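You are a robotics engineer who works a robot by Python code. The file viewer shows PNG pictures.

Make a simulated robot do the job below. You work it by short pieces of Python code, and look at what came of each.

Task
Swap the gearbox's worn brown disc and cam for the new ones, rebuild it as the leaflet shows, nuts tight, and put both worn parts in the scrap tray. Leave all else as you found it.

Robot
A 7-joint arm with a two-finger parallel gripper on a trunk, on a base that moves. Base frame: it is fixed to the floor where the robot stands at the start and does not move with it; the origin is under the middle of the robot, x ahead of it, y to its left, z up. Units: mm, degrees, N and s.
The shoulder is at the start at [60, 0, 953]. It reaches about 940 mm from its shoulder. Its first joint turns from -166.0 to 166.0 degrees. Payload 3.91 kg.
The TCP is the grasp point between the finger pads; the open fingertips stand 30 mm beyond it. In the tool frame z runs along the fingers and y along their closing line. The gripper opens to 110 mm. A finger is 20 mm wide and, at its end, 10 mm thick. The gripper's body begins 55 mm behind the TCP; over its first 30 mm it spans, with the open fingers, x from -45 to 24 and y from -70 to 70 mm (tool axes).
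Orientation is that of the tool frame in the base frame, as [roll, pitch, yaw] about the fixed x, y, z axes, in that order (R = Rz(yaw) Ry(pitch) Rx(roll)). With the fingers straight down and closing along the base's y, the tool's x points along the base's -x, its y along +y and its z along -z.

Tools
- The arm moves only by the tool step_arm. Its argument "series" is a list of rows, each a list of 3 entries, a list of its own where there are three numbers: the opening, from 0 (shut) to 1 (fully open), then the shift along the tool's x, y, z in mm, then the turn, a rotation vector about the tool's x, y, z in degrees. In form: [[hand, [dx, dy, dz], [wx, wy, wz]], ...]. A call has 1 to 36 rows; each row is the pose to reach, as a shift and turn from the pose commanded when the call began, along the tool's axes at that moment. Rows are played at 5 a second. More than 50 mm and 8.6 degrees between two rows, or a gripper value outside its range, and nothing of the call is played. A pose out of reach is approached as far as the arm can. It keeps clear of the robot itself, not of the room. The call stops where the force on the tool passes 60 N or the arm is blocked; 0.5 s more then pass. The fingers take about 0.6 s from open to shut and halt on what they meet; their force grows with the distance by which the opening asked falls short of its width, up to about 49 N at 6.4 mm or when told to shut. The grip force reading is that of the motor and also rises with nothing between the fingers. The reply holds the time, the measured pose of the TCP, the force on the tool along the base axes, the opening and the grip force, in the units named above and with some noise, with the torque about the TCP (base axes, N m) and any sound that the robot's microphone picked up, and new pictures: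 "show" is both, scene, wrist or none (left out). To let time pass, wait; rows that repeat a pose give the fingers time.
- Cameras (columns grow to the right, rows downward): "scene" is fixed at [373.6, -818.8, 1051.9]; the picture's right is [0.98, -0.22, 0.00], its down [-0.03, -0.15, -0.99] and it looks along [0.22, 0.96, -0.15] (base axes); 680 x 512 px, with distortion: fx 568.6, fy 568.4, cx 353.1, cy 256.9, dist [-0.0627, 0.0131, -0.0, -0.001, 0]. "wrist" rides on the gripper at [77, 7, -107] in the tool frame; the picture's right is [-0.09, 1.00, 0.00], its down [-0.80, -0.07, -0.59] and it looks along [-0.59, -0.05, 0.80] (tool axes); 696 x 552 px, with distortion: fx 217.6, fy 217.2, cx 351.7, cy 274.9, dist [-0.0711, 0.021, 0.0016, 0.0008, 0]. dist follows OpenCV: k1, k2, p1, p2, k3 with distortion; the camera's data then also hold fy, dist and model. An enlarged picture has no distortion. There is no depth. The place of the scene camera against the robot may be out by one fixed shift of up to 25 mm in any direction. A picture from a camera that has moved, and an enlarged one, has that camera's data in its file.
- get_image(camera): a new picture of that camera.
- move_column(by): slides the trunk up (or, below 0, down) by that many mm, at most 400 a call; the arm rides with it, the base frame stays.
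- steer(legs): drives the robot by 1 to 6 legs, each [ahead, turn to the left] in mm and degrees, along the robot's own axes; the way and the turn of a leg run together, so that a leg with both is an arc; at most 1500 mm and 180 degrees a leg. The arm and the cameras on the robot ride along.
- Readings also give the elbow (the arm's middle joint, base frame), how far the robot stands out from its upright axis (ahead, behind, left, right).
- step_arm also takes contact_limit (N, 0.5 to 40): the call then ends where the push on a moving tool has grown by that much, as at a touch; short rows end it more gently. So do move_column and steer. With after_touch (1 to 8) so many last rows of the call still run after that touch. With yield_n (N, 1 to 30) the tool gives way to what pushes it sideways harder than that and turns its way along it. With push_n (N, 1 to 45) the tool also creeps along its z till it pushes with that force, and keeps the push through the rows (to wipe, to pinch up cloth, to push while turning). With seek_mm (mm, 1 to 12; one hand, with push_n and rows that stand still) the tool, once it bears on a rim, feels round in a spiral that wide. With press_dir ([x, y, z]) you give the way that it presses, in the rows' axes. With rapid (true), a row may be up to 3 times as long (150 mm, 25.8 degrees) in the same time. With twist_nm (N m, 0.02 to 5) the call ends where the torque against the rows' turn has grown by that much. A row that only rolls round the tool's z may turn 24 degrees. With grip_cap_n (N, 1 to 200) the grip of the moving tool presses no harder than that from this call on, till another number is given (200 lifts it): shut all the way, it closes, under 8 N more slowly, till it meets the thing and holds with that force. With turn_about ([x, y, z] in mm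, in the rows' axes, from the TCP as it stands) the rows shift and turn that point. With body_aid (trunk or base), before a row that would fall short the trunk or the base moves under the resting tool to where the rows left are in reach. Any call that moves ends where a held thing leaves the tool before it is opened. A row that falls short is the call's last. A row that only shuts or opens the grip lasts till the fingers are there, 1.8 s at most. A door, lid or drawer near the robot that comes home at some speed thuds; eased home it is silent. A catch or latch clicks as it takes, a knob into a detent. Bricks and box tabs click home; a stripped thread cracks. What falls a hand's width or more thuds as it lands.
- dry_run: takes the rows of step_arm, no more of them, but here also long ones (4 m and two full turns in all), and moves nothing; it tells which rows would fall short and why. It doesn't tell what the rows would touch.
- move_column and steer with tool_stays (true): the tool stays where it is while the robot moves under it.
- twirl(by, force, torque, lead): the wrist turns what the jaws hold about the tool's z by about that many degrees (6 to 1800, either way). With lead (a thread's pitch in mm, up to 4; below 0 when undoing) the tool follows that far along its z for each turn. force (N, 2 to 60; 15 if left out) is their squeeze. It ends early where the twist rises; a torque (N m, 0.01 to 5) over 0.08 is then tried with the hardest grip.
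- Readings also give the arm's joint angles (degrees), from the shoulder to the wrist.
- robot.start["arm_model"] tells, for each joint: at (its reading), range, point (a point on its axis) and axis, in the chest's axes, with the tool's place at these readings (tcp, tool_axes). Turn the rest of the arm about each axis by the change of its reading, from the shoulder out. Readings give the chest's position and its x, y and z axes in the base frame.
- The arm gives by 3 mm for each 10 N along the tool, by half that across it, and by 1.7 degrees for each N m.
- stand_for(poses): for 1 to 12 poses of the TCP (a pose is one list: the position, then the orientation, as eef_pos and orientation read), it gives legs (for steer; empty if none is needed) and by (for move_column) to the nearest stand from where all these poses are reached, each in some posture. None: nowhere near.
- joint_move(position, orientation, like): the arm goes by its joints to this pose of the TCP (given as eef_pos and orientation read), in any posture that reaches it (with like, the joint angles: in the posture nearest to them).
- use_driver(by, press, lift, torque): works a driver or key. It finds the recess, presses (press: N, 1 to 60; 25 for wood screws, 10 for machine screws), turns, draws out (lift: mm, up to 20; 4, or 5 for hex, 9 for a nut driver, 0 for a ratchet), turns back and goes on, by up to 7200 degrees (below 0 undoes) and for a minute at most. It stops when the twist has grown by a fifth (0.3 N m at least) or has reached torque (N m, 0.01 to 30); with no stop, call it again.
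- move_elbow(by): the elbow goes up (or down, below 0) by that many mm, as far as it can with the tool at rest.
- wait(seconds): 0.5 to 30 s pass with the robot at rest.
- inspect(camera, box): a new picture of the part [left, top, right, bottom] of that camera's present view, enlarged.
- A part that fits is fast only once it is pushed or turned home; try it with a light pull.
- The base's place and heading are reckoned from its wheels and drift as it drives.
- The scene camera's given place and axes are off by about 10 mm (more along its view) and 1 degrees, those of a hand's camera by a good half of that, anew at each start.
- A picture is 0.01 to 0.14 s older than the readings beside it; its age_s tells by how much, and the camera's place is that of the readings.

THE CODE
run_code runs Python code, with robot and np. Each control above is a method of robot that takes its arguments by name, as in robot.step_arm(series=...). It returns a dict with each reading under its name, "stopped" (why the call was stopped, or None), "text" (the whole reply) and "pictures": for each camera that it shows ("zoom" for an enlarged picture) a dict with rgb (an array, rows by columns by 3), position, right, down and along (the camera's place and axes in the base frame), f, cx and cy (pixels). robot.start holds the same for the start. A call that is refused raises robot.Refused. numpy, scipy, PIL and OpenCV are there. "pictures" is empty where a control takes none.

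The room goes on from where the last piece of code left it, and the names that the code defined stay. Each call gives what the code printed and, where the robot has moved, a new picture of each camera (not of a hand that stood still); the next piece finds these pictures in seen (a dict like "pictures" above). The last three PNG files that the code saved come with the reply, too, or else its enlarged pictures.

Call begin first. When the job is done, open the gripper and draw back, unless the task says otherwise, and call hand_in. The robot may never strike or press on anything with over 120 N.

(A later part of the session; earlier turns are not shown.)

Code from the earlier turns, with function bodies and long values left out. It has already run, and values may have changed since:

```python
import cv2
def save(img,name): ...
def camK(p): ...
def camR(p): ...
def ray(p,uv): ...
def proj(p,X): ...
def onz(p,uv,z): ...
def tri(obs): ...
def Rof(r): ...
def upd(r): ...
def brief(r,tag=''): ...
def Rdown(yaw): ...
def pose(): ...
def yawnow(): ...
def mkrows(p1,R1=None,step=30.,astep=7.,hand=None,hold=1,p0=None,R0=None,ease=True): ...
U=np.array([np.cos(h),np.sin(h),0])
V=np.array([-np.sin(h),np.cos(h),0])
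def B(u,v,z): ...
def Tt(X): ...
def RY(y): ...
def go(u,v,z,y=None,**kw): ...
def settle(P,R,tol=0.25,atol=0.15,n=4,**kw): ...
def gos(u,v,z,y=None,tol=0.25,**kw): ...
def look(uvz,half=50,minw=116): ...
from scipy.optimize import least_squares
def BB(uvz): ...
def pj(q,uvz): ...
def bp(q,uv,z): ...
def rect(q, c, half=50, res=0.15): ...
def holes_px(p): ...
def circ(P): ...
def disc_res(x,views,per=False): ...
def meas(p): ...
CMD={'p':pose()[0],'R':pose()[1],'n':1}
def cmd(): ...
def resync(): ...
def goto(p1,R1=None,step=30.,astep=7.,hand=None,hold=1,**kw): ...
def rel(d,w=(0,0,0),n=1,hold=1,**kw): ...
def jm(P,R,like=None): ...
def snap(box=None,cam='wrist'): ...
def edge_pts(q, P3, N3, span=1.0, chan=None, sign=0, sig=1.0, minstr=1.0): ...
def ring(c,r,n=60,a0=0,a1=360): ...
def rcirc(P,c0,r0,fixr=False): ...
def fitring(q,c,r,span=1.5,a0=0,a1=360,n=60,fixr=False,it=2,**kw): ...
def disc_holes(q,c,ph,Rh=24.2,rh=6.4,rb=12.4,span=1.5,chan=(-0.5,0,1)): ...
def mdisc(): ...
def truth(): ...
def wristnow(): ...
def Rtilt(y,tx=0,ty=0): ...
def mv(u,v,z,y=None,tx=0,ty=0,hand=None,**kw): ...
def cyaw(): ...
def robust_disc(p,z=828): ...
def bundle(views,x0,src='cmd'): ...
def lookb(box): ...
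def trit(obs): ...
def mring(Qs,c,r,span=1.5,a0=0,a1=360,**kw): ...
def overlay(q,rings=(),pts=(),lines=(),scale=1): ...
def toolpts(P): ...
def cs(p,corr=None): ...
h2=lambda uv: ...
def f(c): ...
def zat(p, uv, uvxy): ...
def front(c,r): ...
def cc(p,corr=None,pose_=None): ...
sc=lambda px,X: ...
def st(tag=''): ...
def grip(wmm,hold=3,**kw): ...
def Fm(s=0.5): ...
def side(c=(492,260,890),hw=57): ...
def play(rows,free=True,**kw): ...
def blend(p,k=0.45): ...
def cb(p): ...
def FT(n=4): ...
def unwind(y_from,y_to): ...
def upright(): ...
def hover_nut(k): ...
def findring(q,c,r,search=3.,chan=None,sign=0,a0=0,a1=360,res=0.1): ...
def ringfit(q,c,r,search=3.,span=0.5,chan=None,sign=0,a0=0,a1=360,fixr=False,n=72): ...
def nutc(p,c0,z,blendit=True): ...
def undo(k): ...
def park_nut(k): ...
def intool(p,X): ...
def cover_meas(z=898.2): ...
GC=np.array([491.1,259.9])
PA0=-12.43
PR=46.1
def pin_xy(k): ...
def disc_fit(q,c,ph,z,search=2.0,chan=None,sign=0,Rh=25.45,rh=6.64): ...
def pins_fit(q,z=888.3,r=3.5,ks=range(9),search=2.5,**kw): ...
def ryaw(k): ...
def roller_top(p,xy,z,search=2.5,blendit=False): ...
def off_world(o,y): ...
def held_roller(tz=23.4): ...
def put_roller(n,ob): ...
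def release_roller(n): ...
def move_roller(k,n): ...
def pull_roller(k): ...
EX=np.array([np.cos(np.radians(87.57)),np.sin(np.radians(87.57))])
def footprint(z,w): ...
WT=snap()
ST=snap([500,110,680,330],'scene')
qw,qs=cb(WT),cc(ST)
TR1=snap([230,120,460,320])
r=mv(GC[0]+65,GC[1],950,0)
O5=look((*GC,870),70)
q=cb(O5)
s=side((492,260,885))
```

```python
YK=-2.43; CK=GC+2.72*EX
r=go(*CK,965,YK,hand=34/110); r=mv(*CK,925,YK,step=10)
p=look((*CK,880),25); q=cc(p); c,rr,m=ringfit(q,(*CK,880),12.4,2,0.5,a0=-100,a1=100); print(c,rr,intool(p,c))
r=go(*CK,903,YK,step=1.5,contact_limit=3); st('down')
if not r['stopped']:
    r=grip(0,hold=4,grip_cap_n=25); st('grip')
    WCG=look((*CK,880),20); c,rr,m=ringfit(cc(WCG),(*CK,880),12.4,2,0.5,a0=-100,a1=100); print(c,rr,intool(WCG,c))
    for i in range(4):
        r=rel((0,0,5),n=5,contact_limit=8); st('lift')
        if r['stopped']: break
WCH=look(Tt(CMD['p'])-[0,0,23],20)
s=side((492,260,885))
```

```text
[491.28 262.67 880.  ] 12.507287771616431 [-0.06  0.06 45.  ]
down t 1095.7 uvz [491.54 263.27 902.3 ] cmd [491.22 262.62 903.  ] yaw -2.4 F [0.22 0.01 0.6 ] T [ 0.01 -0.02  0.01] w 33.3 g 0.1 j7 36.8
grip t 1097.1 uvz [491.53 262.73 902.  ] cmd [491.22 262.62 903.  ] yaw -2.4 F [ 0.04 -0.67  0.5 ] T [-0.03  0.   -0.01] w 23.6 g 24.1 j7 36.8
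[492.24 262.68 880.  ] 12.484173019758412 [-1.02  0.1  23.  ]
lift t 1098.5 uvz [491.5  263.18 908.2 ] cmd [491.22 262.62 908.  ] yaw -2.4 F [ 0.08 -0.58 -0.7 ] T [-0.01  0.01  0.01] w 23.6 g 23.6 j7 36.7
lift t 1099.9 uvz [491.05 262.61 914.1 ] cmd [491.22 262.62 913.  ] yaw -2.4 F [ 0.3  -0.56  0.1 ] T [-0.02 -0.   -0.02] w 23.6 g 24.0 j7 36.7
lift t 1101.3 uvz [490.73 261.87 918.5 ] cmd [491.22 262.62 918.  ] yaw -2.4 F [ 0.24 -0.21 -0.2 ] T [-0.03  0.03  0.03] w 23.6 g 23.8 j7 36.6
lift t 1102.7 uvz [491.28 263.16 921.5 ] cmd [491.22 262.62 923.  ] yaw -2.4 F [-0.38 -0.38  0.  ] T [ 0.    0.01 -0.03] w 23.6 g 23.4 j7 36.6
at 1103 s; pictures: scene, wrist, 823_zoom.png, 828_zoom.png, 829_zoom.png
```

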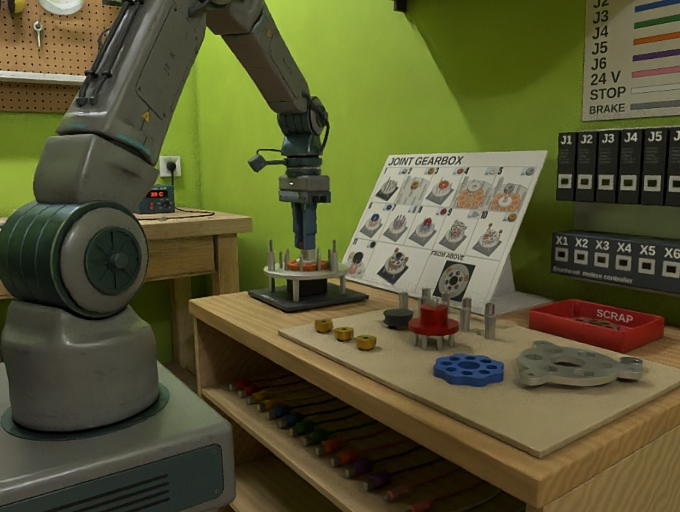

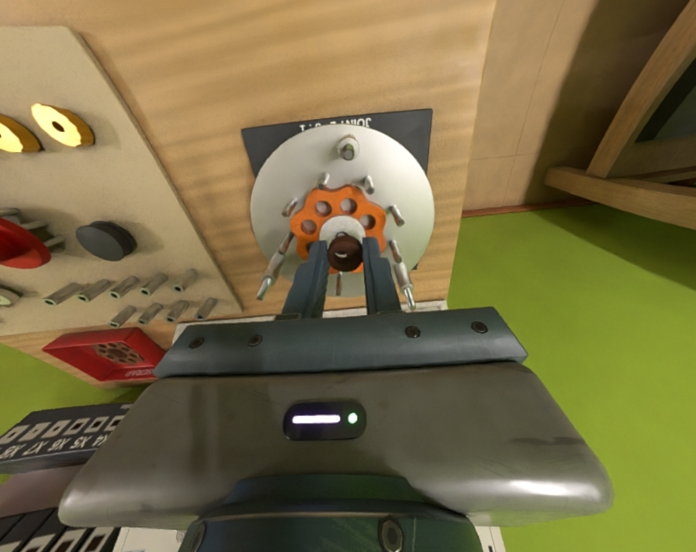

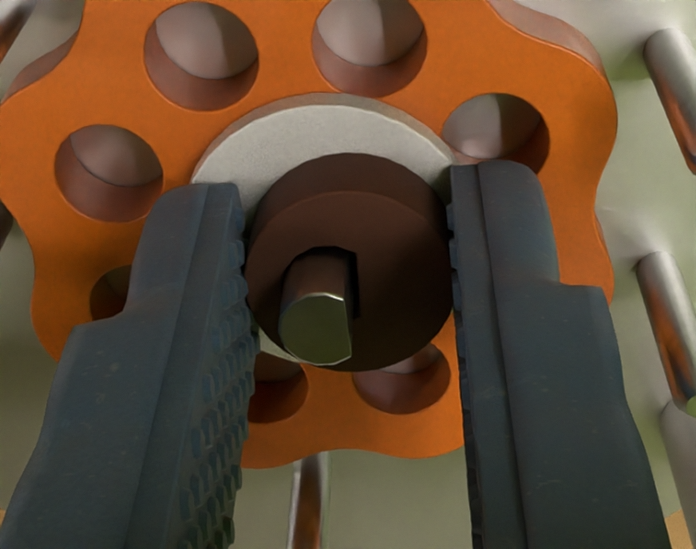

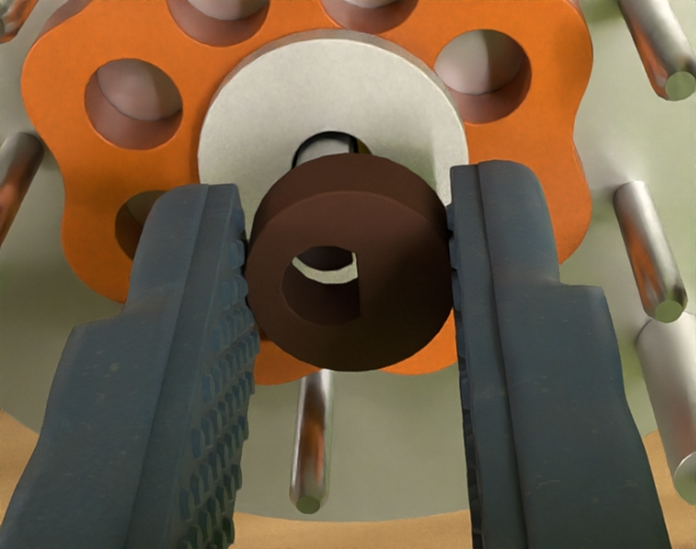

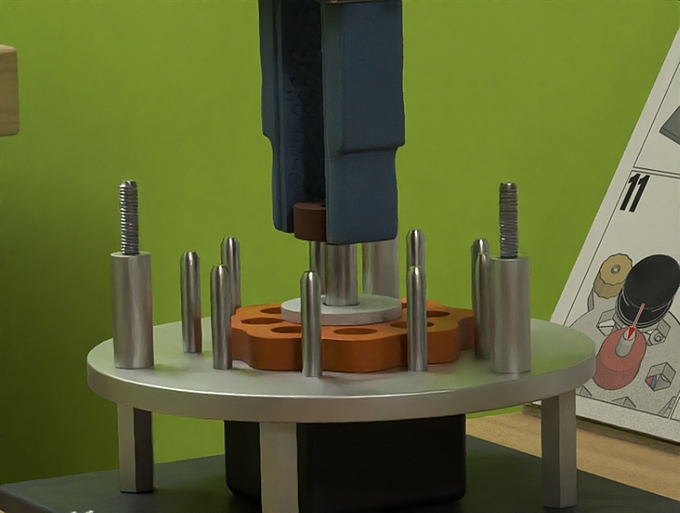

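```python
r=rel((0,0,60),n=4)
q=cb(TR1)
def grid(im,c,half,res,step=10):
    im=im.copy(); n=im.shape[0]
    for t in np.arange(np.ceil((c[0]-half)/step)*step,c[0]+half,step):
        y=int(round((n-1)/2-(t-c[0])/res)); cv2.line(im,(0,y),(12,y),(255,255,0),1); cv2.putText(im,str(int(t)),(14,y+4),0,0.35,(255,255,0))
    for t in np.arange(np.ceil((c[1]-half)/step)*step,c[1]+half,step):
        x=int(round((n-1)/2-(t-c[1])/res)); cv2.line(im,(x,0),(x,12),(255,255,0),1); cv2.putText(im,str(int(t)),(x-14,24),0,0.33,(255,255,0))
    return im
save(np.hstack([grid(rect(q,(695,-190,z),85,0.25),(695,-190),85,0.25) for z in (804.5,828.5)]),'g0.png')
print(disc_fit(q,(692,-189),22,813.5,search=4,chan=(1,-1.5,0),sign=-1))
```

```text
(array([ 691.64, -188.62,   21.77,   25.37]), np.float64(0.08276066854009834), np.float64(6.555277463738363))
at 1104 s; pictures: scene, wrist, g0.png
```

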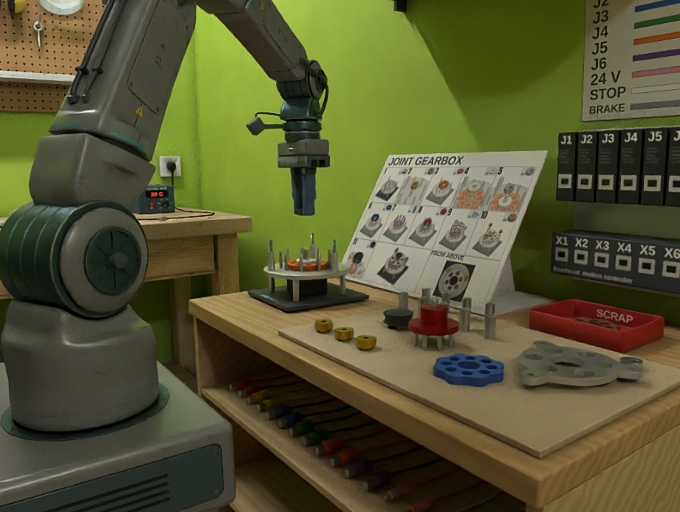

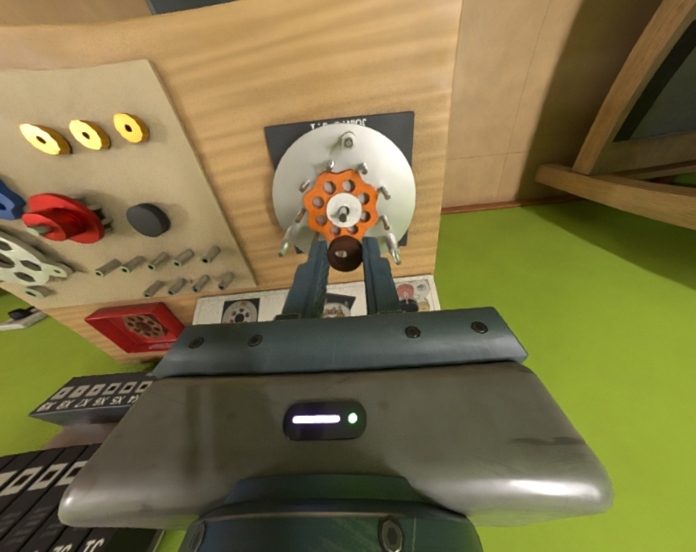

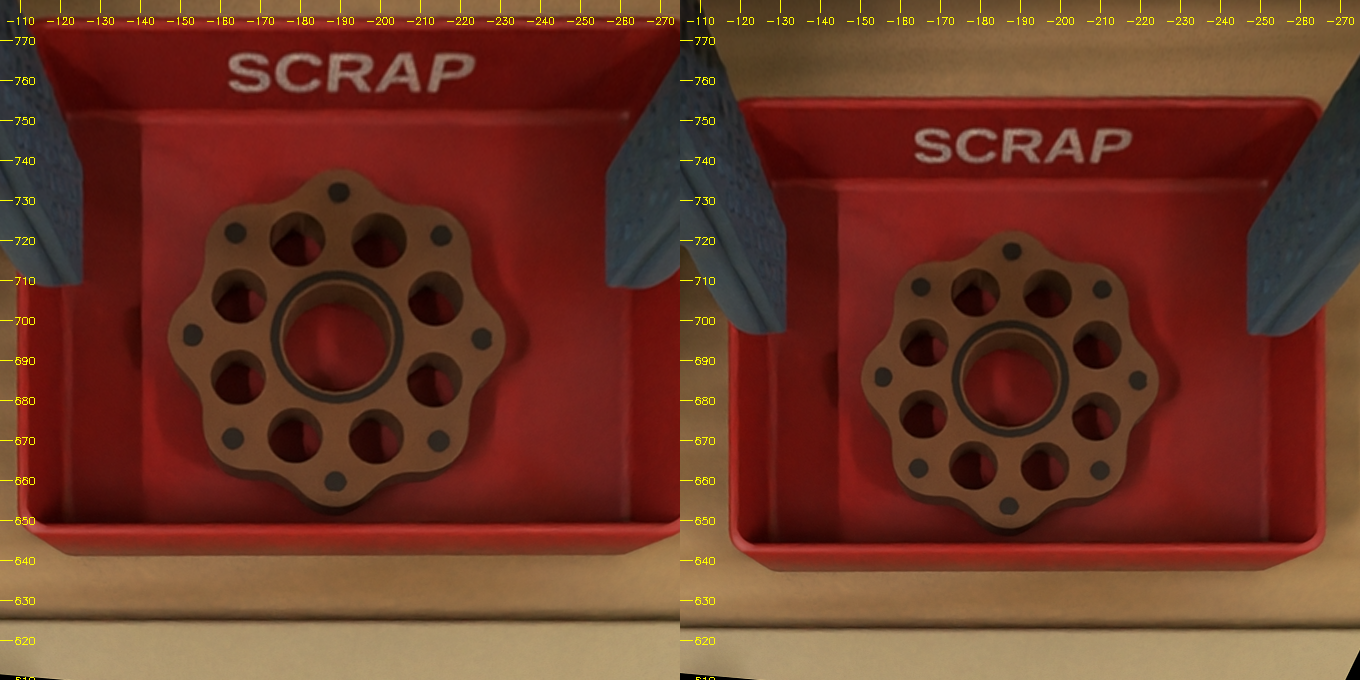

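```python
r=go(580,-243,980,-90,step=25); r=mv(680,-243.5,900,-90,step=10,contact_limit=6); st()
p=snap([260,150,440,300]); q=cc(p)
save(overlay(q,[((680,-244.5,804.5),12.5),((680,-244.5,813.5),12.5)],lines=footprint(813,30)+footprint(829,30)),'g0.png')
s=side((690,-240,900),110); save(s['rgb'],'g1.png')
```

```text
t 1114.4 uvz [ 681.04 -243.89  899.7 ] cmd [ 680.  -243.5  900. ] yaw -89.9 F [-0.2  -0.46  0.1 ] T [ 0.    0.   -0.01] w 23.6 g 23.6 j7 61.2
at 1114 s; pictures: scene, wrist, g0.png, g1.png
```

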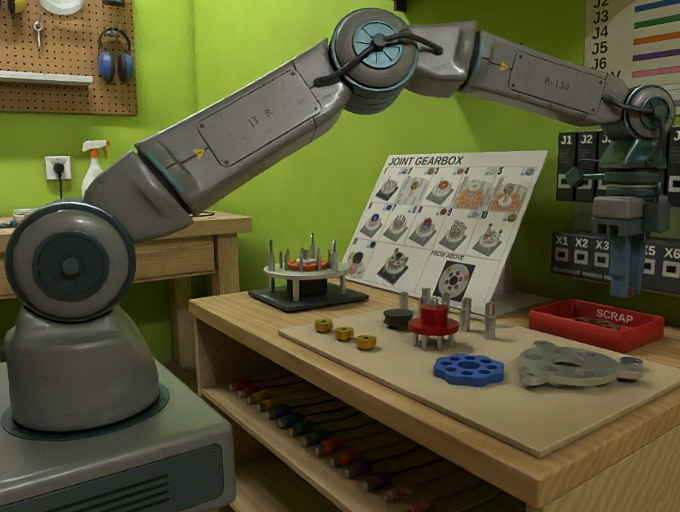

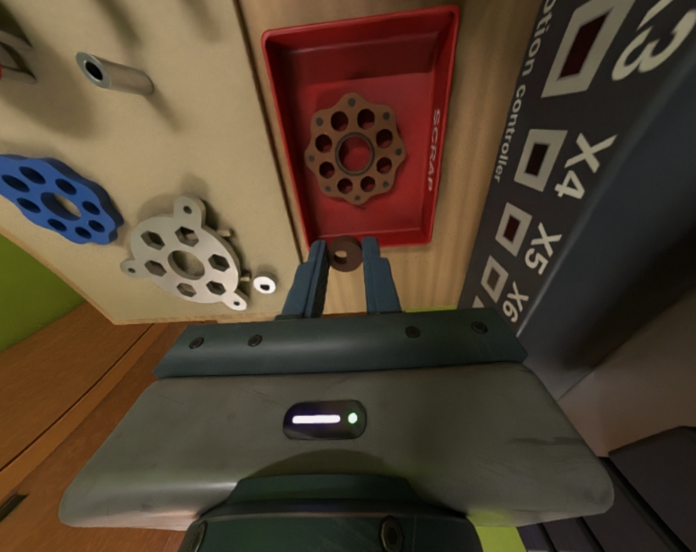

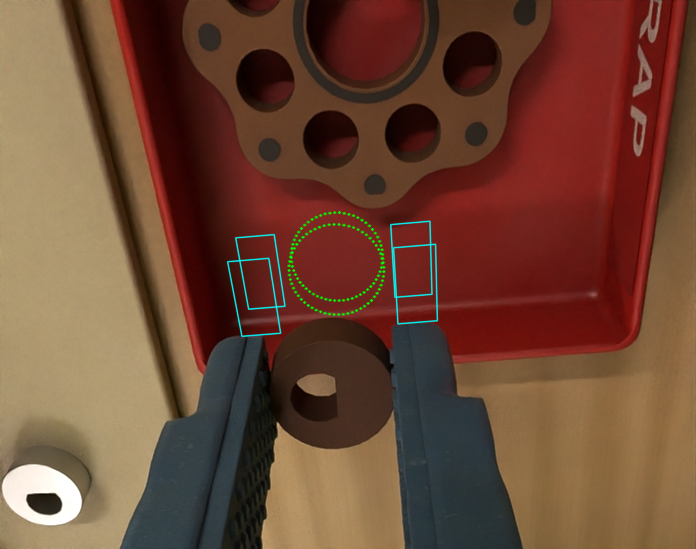

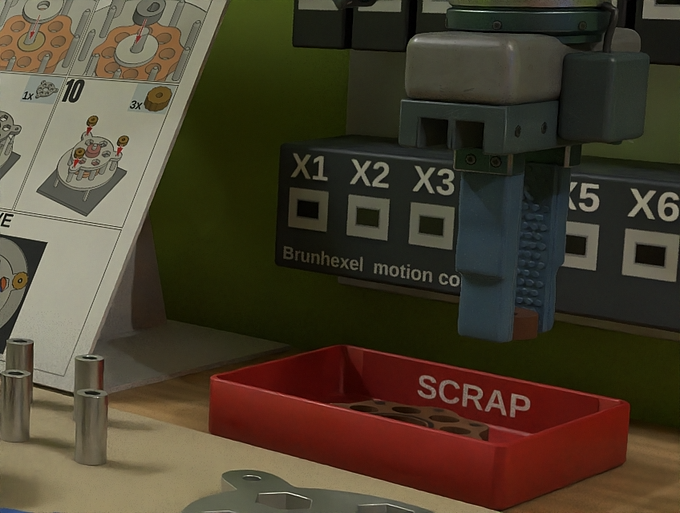

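```python
r=go(680,-243.5,846,-90,step=4,contact_limit=4); st()
if not r['stopped']:
    r=go(680,-243.5,830,-90,step=1,contact_limit=2.5); st('set')
    if Tt(pose()[0])[2]<839:
        r=rel((0,0,1.0)); r=grip(31); r=go(680,-243.5,900,-90,step=5,contact_limit=4); st('up')
        TR2=snap([260,100,440,260])
        r=go(590,-300,920,-60,step=15); r=mv(580,-309.7,880,0,step=15); st()
        p=look((580,-309.7,816.5),40); save(overlay(cc(p),lines=footprint(816,32)),'g1.png'); save(TR2['rgb'],'g0.png')
```

```text
t 1117.6 uvz [ 680.95 -244.62  847.  ] cmd [ 680.  -243.5  846. ] yaw -89.9 F [-0.17 -0.15  0.  ] T [0.02 0.01 0.03] w 23.6 g 23.6 j7 60.6
STOP stopped in row 15: the force on the tool changed by as much as was asked; the commanded pose now lies on the row's line, as far along as the tool got
set t 1121.1 uvz [ 680.41 -243.84  834.6 ] cmd [ 680.  -243.5  834.6] yaw -89.9 F [-0.76 -0.    0.9 ] T [-0.   -0.01  0.03] w 23.6 g 23.6 j7 60.4
   !! stopped in row 15: the force on the tool changed by as much as was asked; the commanded pose now lies on the row's line, as far along as the tool got
up t 1125.5 uvz [ 680.37 -243.17  898.7 ] cmd [ 680.  -243.5  900. ] yaw -89.9 F [0.76 0.   0.5 ] T [ 0.02 -0.01  0.  ] w 30.9 g 0.1 j7 61.3
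 t 1130.4 uvz [ 579.92 -310.91  879.  ] cmd [ 580.  -309.7  880. ] yaw -0.2 F [-0.38  1.14 -0.1 ] T [-0.01  0.    0.04] w 30.9 g 0.2 j7 -30.7
at 1130 s; pictures: scene, wrist, g1.png, g0.png
```

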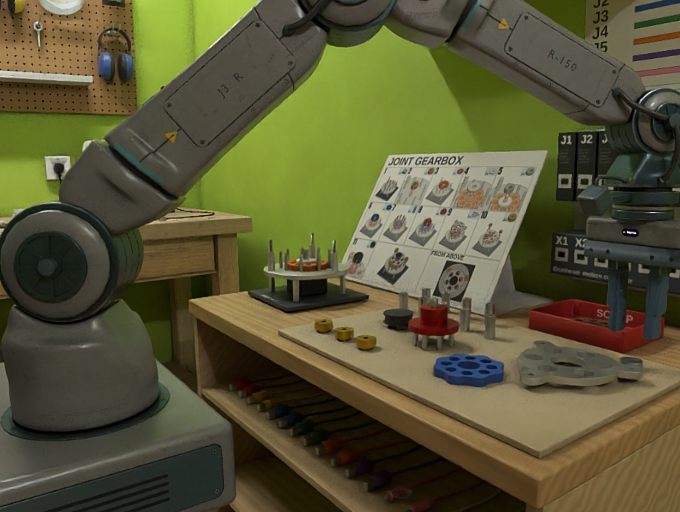

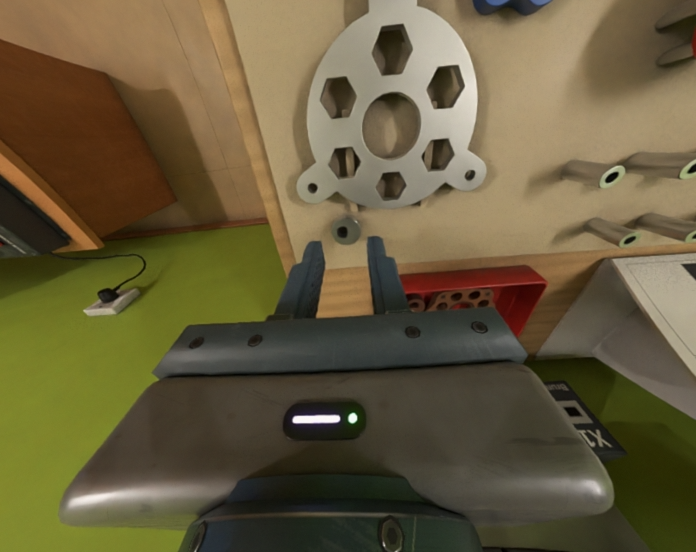

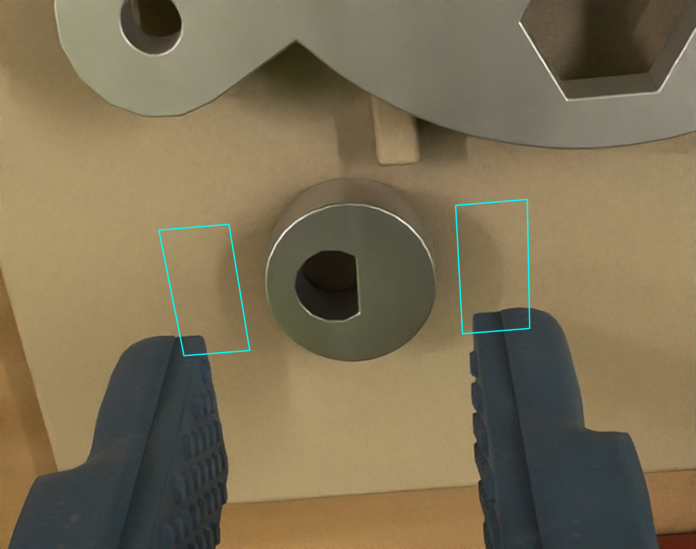

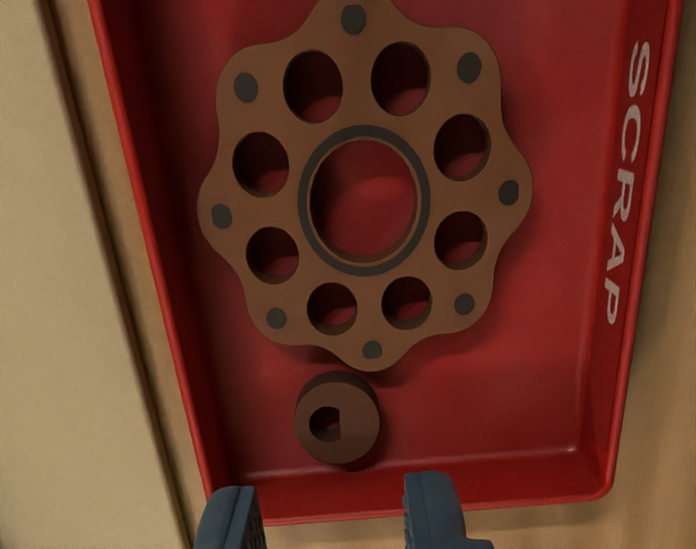

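```python
def dfit(q,c,r,flat,phi,search=1.5,chan=(1,1,1),sign=1,span=0.4):
    hc,hr,m=ringfit(q,c,r,search,span,chan=chan,sign=sign,a0=phi+65,a1=phi+295)
    for it in range(2):
        n=np.array([np.cos(np.radians(phi)),np.sin(np.radians(phi)),0]); t=np.array([-n[1],n[0],0])
        L=0.8*np.sqrt(max(r*r-flat*flat,4)); s=np.linspace(-L,L,30); P=hc+flat*n+s[:,None]*t
        e,tt,ss,ok=edge_pts(q,P,np.tile(n,(30,1)),0.7 if it==0 else 0.3,chan=chan,sign=sign)
        X=bp(q,e[ok],hc[2])-hc; k=np.polyfit(X@t,X@n,1); phi-=np.degrees(np.arctan(k[0])); flat=k[1]
    return hc,hr,flat,phi,m
def camfit(p,c0,phi,blendit=False):
    q=cb(p) if blendit else cc(p); y=np.degrees(np.arctan2(-(p['cR'][:,0]@V),-(p['cR'][:,0]@U)))
    c,rr,m=ringfit(q,c0,12.45,2.5,0.4)
    n=np.array([np.cos(np.radians(phi)),np.sin(np.radians(phi)),0])
    hc,hr,fl,ph,m2=dfit(q,c-2.7*n,5.6,3.7,phi)
    e=c-hc; return dict(c=c,R=rr,hc=hc,hr=hr,flat=fl,phi=ph,ecc=np.linalg.norm(e),eang=np.degrees(np.arctan2(e[1],e[0])),m=(m,m2))
def pr(d): print({k:(np.round(v,2).tolist()) for k,v in d.items()})
pr(camfit(p,(580,-309.7,816.3),88))
r=mv(580,-309.7,858,0,step=8)
p=look((580,-309.7,816.5),20); d=camfit(p,(580,-309.7,816.3),88); pr(d)
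t=0.5*(d['c'][:2]+[580,-309.7])
r=go(*t,839,0,step=1.5,contact_limit=3); st('down')
if not r['stopped']:
    r=grip(0,hold=4,grip_cap_n=35); st('grip')
    r=rel((0,0,30),n=6,contact_limit=6); st()
    NCH=look(Tt(CMD['p'])-[0,0,23],20); d=camfit(NCH,Tt(CMD['p'])-[0,0,22.7],88); pr(d); print(intool(NCH,d['c']),intool(NCH,d['hc']))
    save(overlay(cc(NCH),[(d['c'],d['R']),(d['hc'],d['hr'])]),'g0.png')
```

```text
{'c': [580.85, -309.45, 816.3], 'R': 12.27, 'hc': [580.49, -312.02, 816.3], 'hr': 5.49, 'flat': 3.45, 'phi': 87.31, 'ecc': 2.6, 'eang': 82.05, 'm': [0.05, 0.04]}
{'c': [580.36, -309.14, 816.3], 'R': 12.26, 'hc': [580.02, -311.66, 816.3], 'hr': 5.47, 'flat': 3.45, 'phi': 87.94, 'ecc': 2.54, 'eang': 82.22, 'm': [0.04, 0.04]}
down t 1134.4 uvz [ 581.62 -308.7   838.5 ] cmd [ 580.18 -309.42  839.  ] yaw -0.2 F [-0.18  0.08 -0.2 ] T [ 0.01 -0.    0.01] w 30.9 g 0.0 j7 -30.6
grip t 1135.6 uvz [ 581.58 -308.79  838.5 ] cmd [ 580.18 -309.42  839.  ] yaw -0.2 F [-0.18 -0.13  0.4 ] T [-0.03  0.01  0.01] w 23.7 g 28.9 j7 -30.6
 t 1137.3 uvz [ 580.86 -310.22  868.7 ] cmd [ 580.18 -309.42  869.  ] yaw -0.2 F [ 0.12 -0.49  0.4 ] T [-0.01 -0.03  0.01] w 23.7 g 29.2 j7 -30.7
{'c': [580.52, -309.25, 846.3], 'R': 12.35, 'hc': [580.65, -312.08, 846.3], 'hr': 5.53, 'flat': 3.99, 'phi': 86.68, 'ecc': 2.84, 'eang': 92.64, 'm': [0.03, 0.07]}
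[-0.34  0.17 22.7 ] [-0.47 -2.66 22.7 ]
at 1137 s; pictures: scene, wrist, g0.png
```

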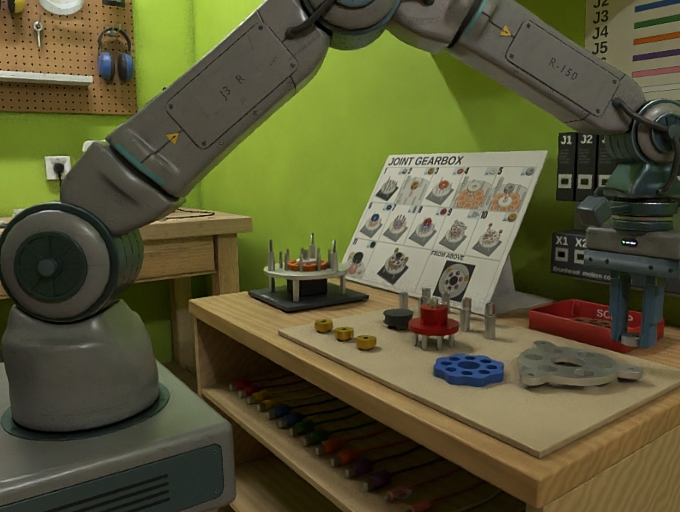

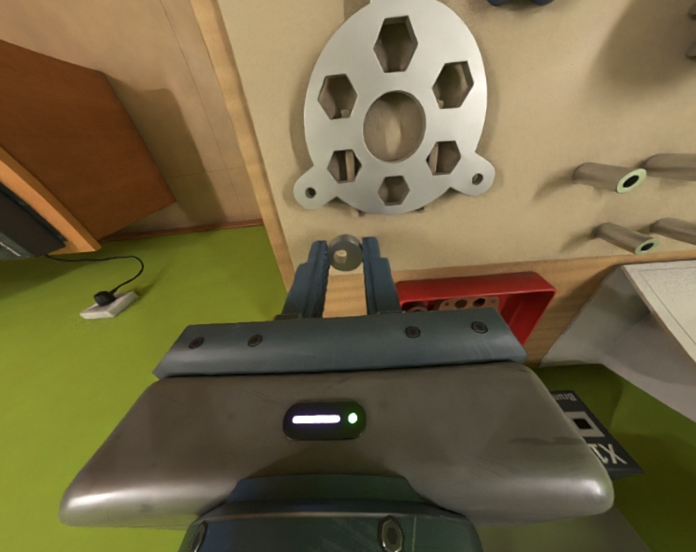

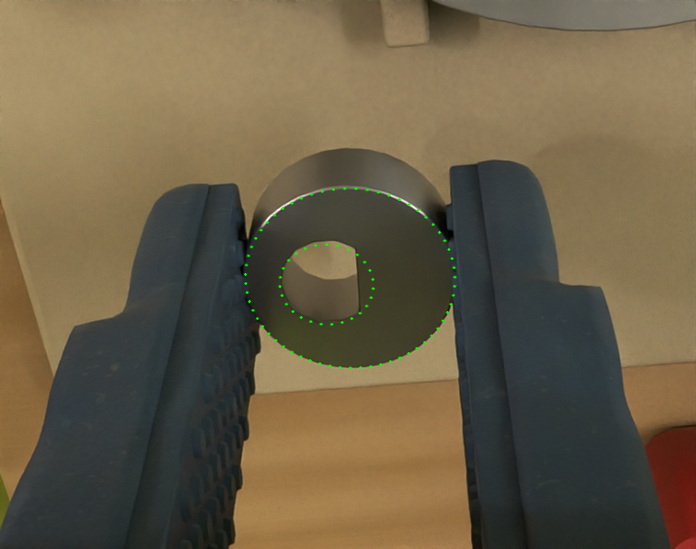

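```python
CAM_O=np.array([-0.34,0.17]); HOLE_O=np.array([-0.23,-2.53])
r=go(560,-280,985,0,step=25); r=go(GC[0]+40,GC[1],985,0,step=25); r=mv(GC[0]+50,GC[1],950,0,step=15)
SH1=look((*GC,888),20); q=cb(SH1)
print(dfit(q,(*GC,888.5),5.0,3.3,87.6,search=2,chan=None,sign=0))
save(rect(q,(*GC,888.5),12,0.03),'g0.png')
t=GC-off_world(HOLE_O,0); print(t)
r=go(*t,950,0,step=10); r=mv(*t,945,0)
SH2=look((*GC,900),20); q=cc(SH2); print(dfit(q,(*GC,888.5),5.0,3.3,87.6,search=2,chan=None,sign=0)); save(SH2['rgb'],'g1.png')
s=side((492,260,895)); save(s['rgb'],'g2.png')
```

```text
(array([491.95, 259.41, 888.5 ]), np.float64(4.909977440234123), np.float64(3.6195225424982134), np.float64(77.24078766053468), np.float64(0.03476147075047864))
[490.87 262.43]
(array([492.73, 259.76, 888.5 ]), np.float64(4.949532004259319), np.float64(3.3553940857853877), np.float64(95.11467174111242), np.float64(0.05882319615781606))
at 1147 s; pictures: scene, wrist, g0.png, g1.png, g2.png
```

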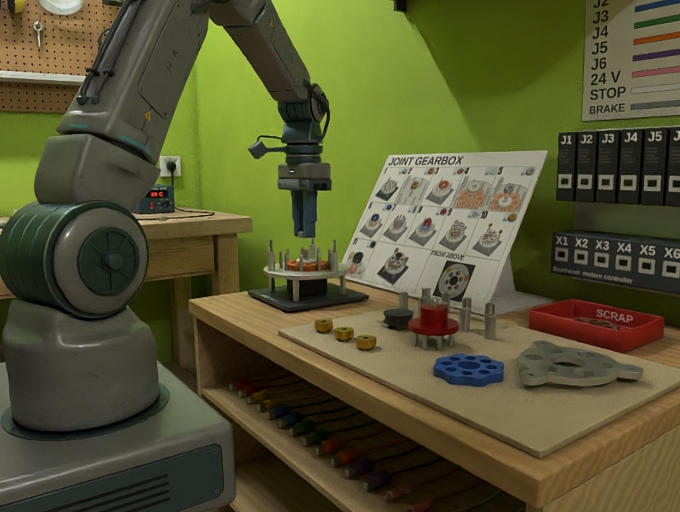

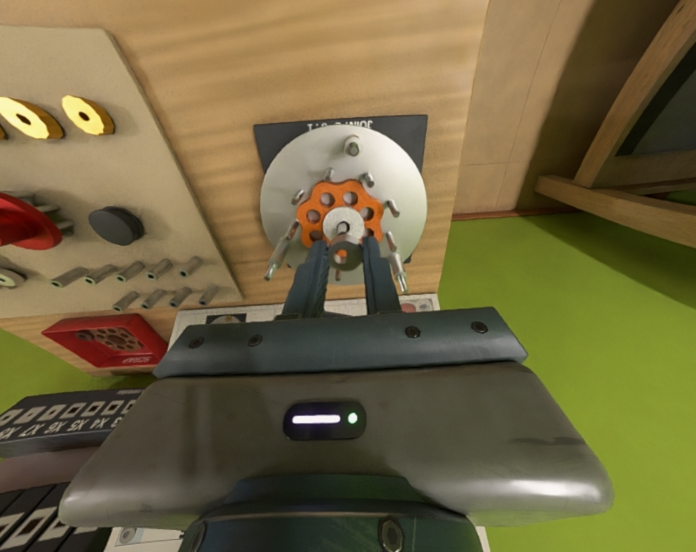

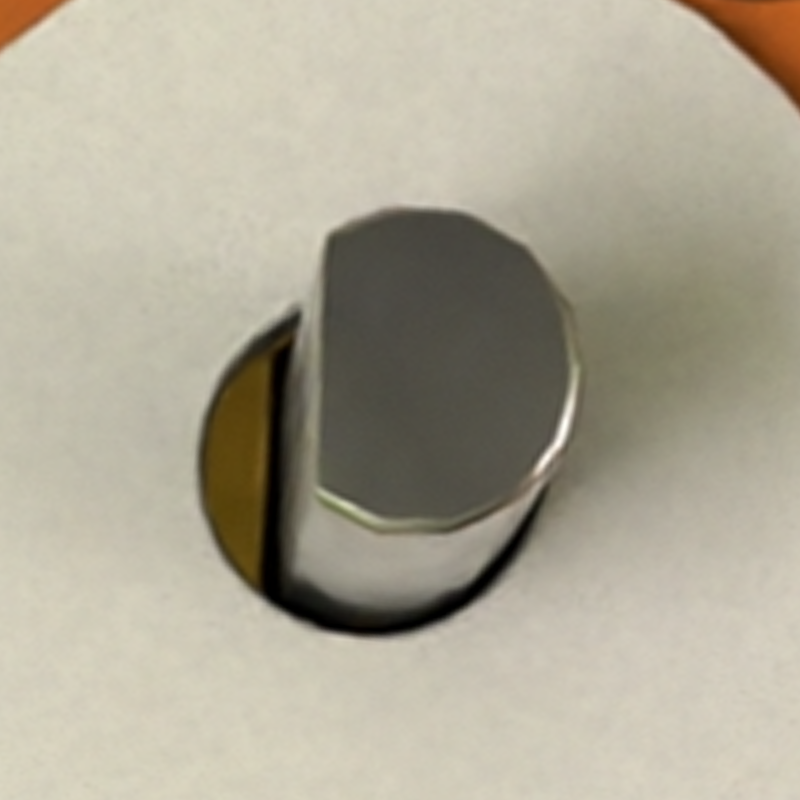

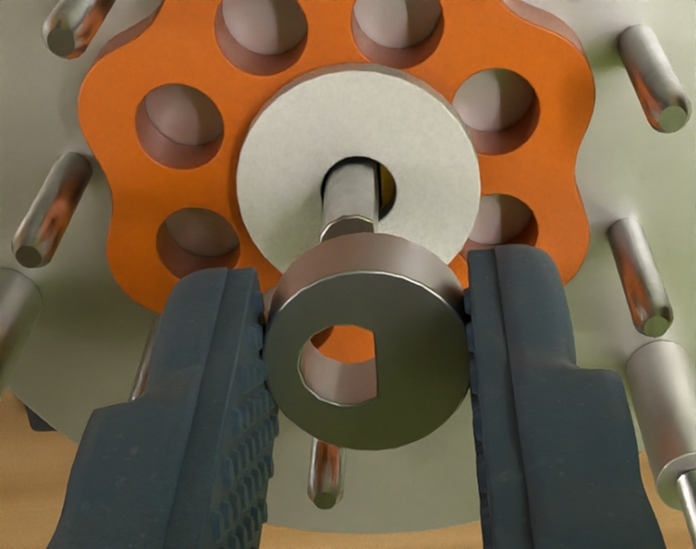

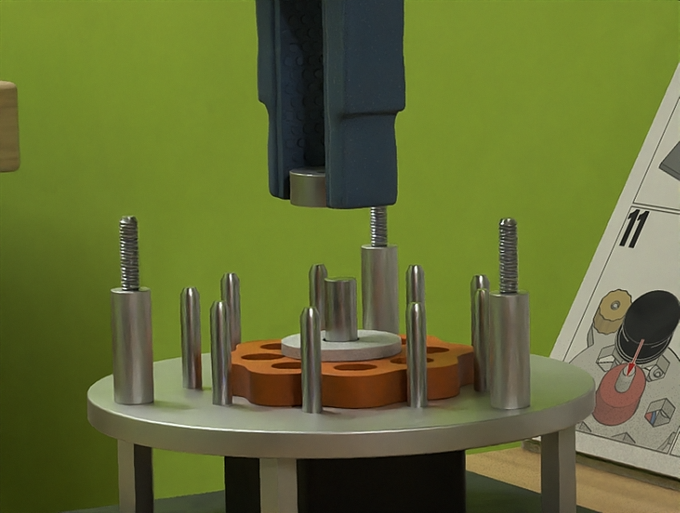

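```python
HOLE_O=np.array([0.1,-2.53])
def orange_fit(q,ks=range(8),z=865.4,c=(490.9,257.2),ph=20.0,Rh=25.55):
    ks=np.array(list(ks)); H=[]
    for k in ks:
        a=np.radians(ph+45*k); H.append(ringfit(q,(c[0]+Rh*np.cos(a),c[1]+Rh*np.sin(a),z),6.68,2.5,0.4,chan=(1,0,-1),sign=1)[0][:2])
    H=np.array(H)
    f=lambda x:(H-x[:2]-x[3]*np.c_[np.cos(np.radians(x[2]+45*ks)),np.sin(np.radians(x[2]+45*ks))]).ravel()
    s=least_squares(f,[*c,ph,Rh],loss='cauchy',f_scale=0.1); return s.x,np.abs(s.fun).max().round(2)
def pintips(q,ks=range(9),z=888.0):
    ks=np.array(list(ks)); H=np.array([ringfit(q,(*pin_xy(k),z),1.8,2.0,0.3)[0][:2] for k in ks])
    f=lambda x:(H-x[:2]-x[3]*np.c_[np.cos(np.radians(x[2]+40*ks)),np.sin(np.radians(x[2]+40*ks))]).ravel()
    s=least_squares(f,[*GC,PA0,PR],loss='cauchy',f_scale=0.1); return s.x,np.round(np.linalg.norm(s.fun.reshape(-1,2),axis=1),2)
for P in (O5,SH1):
    q=cb(P); print(orange_fit(q),ringfit(q,(*GC,887.5),4.95,2,0.4,a0=150,a1=385))
print(pintips(cb(O5),[0,1,2,3,4,6,8]))
t=GC-off_world(HOLE_O,0)
r=go(*t,922,0,step=2,contact_limit=3); st()
P=look((*GC,880),45); q=cc(P); print(orange_fit(q,[2,3,4,5]))
save(P['rgb'],'g0.png'); P2=look((*GC,890),15); save(P2['rgb'],'g1.png')
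s=side((492,260,895)); save(cv2.resize(s['rgb'][170:370,220:460],None,fx=4,fy=4,interpolation=cv2.INTER_CUBIC),'g2.png')
```

```text
(array([490.68, 256.48,  20.01,  25.66]), np.float64(0.02)) (array([490.87, 258.86, 887.5 ]), np.float64(4.9382569447592), np.float64(0.03441974803352066))
(array([491.9 , 256.84,  20.14,  25.74]), np.float64(0.01)) (array([492.12, 259.33, 887.5 ]), np.float64(4.936523083776575), np.float64(0.03659600476315639))
(array([490.69, 259.1 , -12.46,  45.97]), array([0.08, 0.08, 0.09, 0.09, 0.02, 0.03, 0.03]))
 t 1150.3 uvz [491.61 261.39 921.4 ] cmd [491.2  262.43 922.  ] yaw -0.2 F [ 0.21 -0.52  0.  ] T [-0.02 -0.03  0.  ] w 23.7 g 29.4 j7 36.4
(array([492.02, 258.01,  20.33,  25.69]), np.float64(0.02))
at 1150 s; pictures: scene, wrist, g0.png, g1.png, g2.png
```

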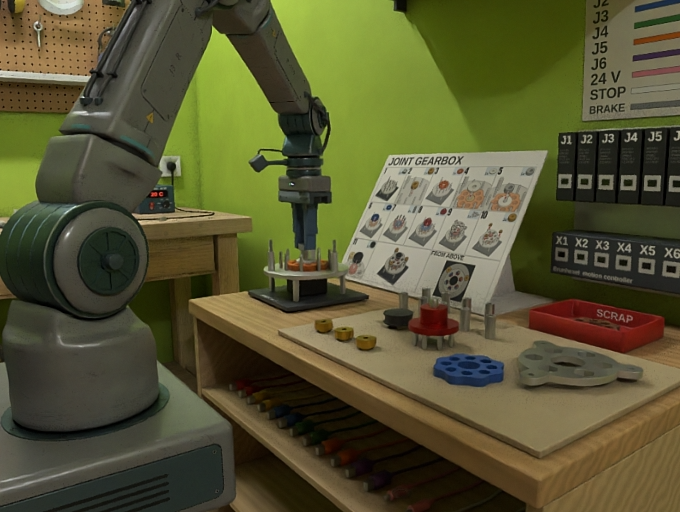

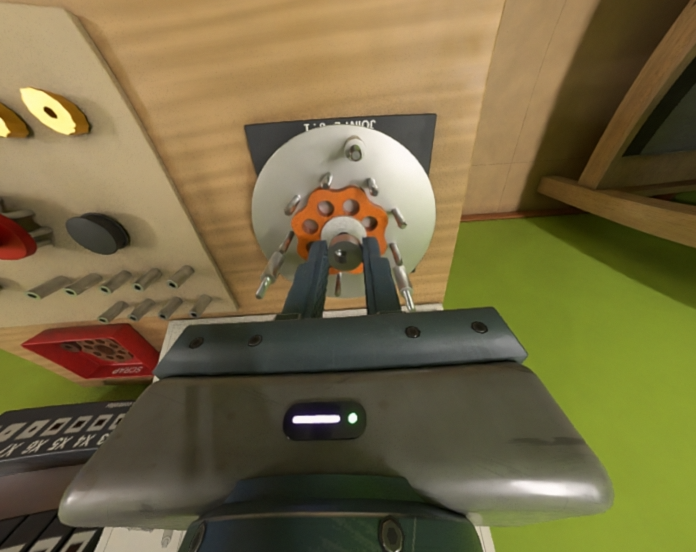

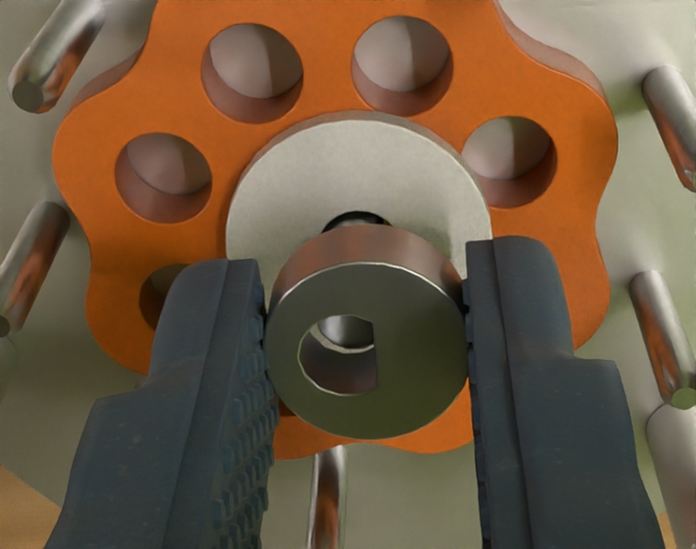

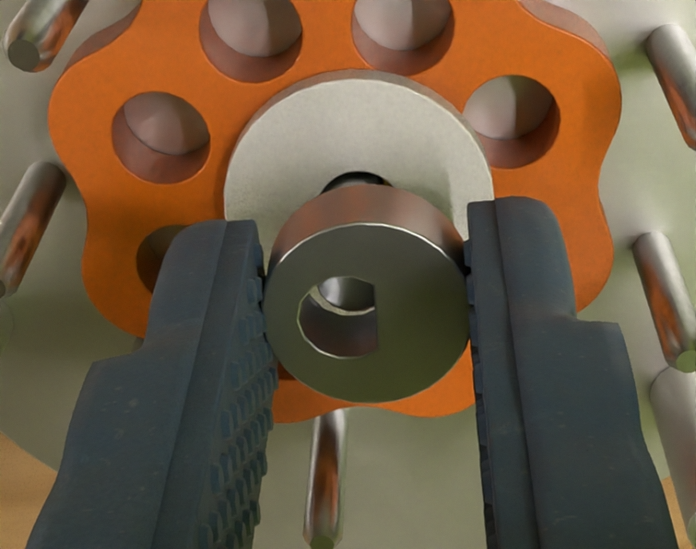

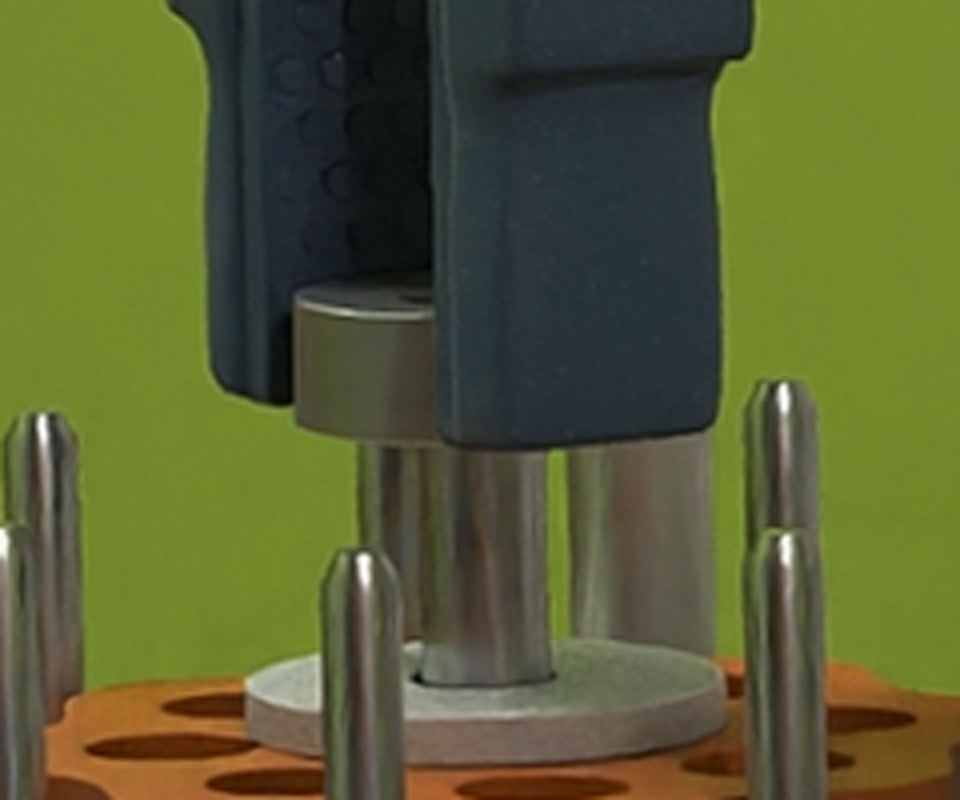

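```python
def orange_rel(ks=(2,3,4,5)):
    P=look((*GC,878),45); q=cc(P); x,res=orange_fit(q,ks); cp_=Tt(q['position']); s=25.5/x[3]
    X=cp_+(np.r_[x[:2],865.4]-cp_)*s
    return X,x[2],res,P
for P in (O5,SH1):
    q=cb(P); x,_=orange_fit(q); cp_=Tt(q['position']); X=cp_+(np.r_[x[:2],865.4]-cp_)*25.5/x[3]
    print(X,ringfit(q,(*GC,X[2]+21.5),4.95,2,0.4,a0=150,a1=385)[0]-X)
SHO=np.array([0.15,2.45])
for it in range(6):
    X,ph,res,P=orange_rel(); err=X[:2]+SHO-(Tt(CMD['p'])[:2]+off_world(HOLE_O,cyaw())); print(it,X,ph.round(2),res,'err',err)
    if np.abs(err).max()<0.3: break
    r=rel((*(0.8*err),0))
r=rel((0,0,-8),n=16,contact_limit=2.5); st('down')
X,ph,res,P=orange_rel(); print(X,X[:2]+SHO-(Tt(CMD['p'])[:2]+off_world(HOLE_O,cyaw())))
save(P['rgb'],'g0.png')
```

```text
[490.6  256.56 866.6 ] [ 0.23  2.34 21.5 ]
[491.63 256.98 867.19] [ 0.29  2.48 21.5 ]
0 [491.38 258.15 866.76] 20.33 0.02 err [0.43 0.7 ]
1 [491.74 258.35 867.05] 20.31 0.02 err [0.45 0.34]
2 [491.43 257.62 867.61] 20.32 0.02 err [-0.22 -0.67]
3 [491.69 257.7  866.67] 20.32 0.01 err [ 0.21 -0.05]
down t 1154.0 uvz [492.37 262.15 919.  ] cmd [491.72 262.73 919.  ] yaw -0.2 F [ 1.23 -1.72 -1.  ] T [-0.03  0.    0.01] w 23.7 g 29.6 j7 36.6
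   !! stopped in row 8: the force on the tool changed by as much as was asked; the commanded pose now lies on the row's line, as far along as the tool got
[491.09 257.47 866.53] [-0.39 -0.28]
at 1154 s; pictures: scene, wrist, g0.png
```

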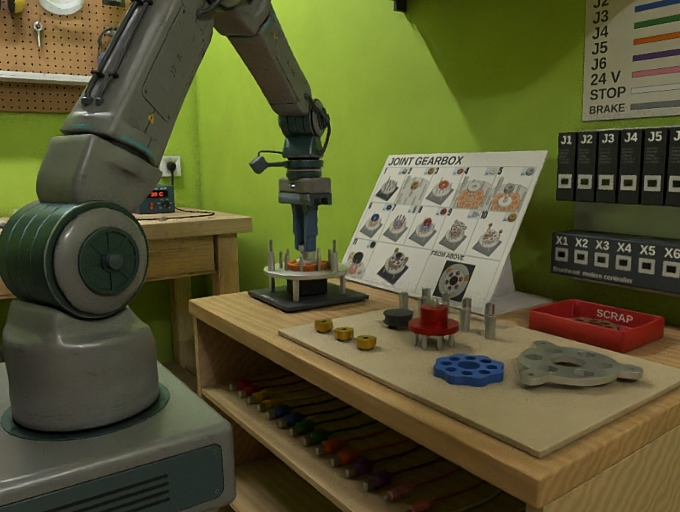

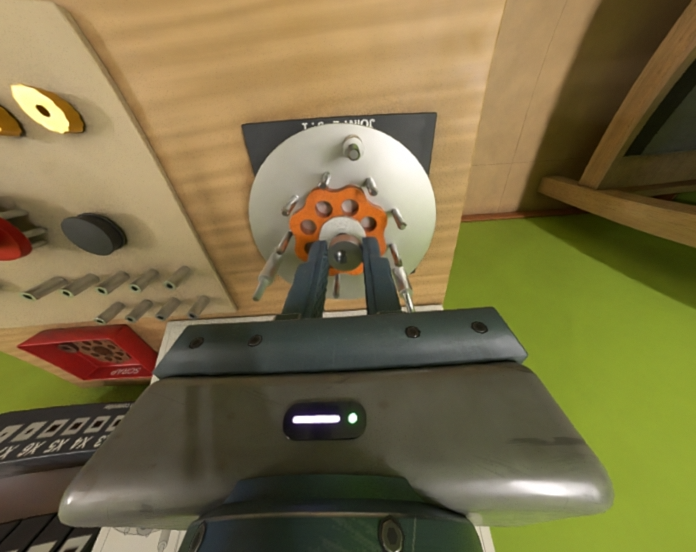

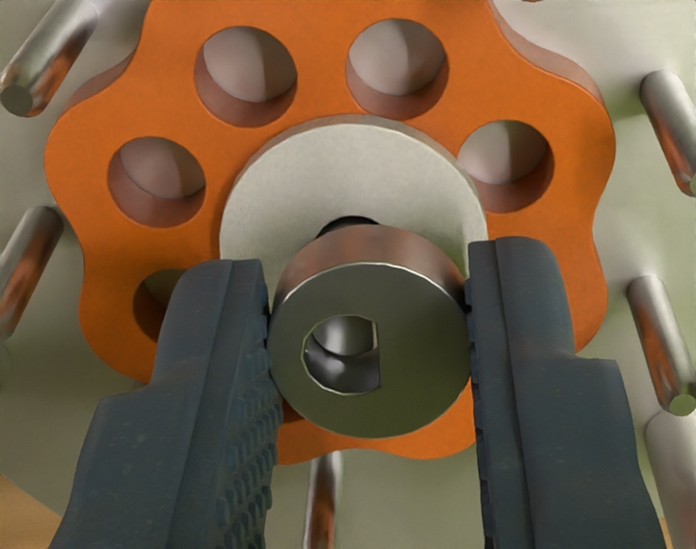

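```python
q=cc(P); zt=Tt(CMD['p'])[2]-22.1
def Dshape(c,r,flat,phi):
    a=np.degrees(np.arccos(flat/r)); Pp=ring(c,r,40,phi+a,phi+360-a)[0]; return np.vstack([Pp,Pp[:1]])
hc=np.r_[Tt(CMD['p'])[:2]+off_world(HOLE_O,0),zt]
def crop(im,uv,h=60,s=7):
    x,y=int(uv[0]),int(uv[1]); return cv2.resize(im[y-h:y+h,x-h:x+h],None,fx=s,fy=s,interpolation=cv2.INTER_CUBIC)
uv=pj(q,hc)[0]
big=overlay(q,lines=[Dshape(hc,5.5,3.6,87.7),Dshape(hc-[0,0,9],5.5,3.6,87.7)],scale=6)
x,y=(uv*6).astype(int)
save(np.hstack([big[y-420:y+300,x-330:x+330],cv2.resize(P['rgb'],None,fx=6,fy=6,interpolation=cv2.INTER_CUBIC)[y-420:y+300,x-330:x+330]]),'g0.png')
print(FT(2))
```

```text
(array([-0.18, -1.34, -0.77]), array([-0.06,  0.01, -0.01]))
at 1155 s; pictures: scene, wrist, g0.png
```

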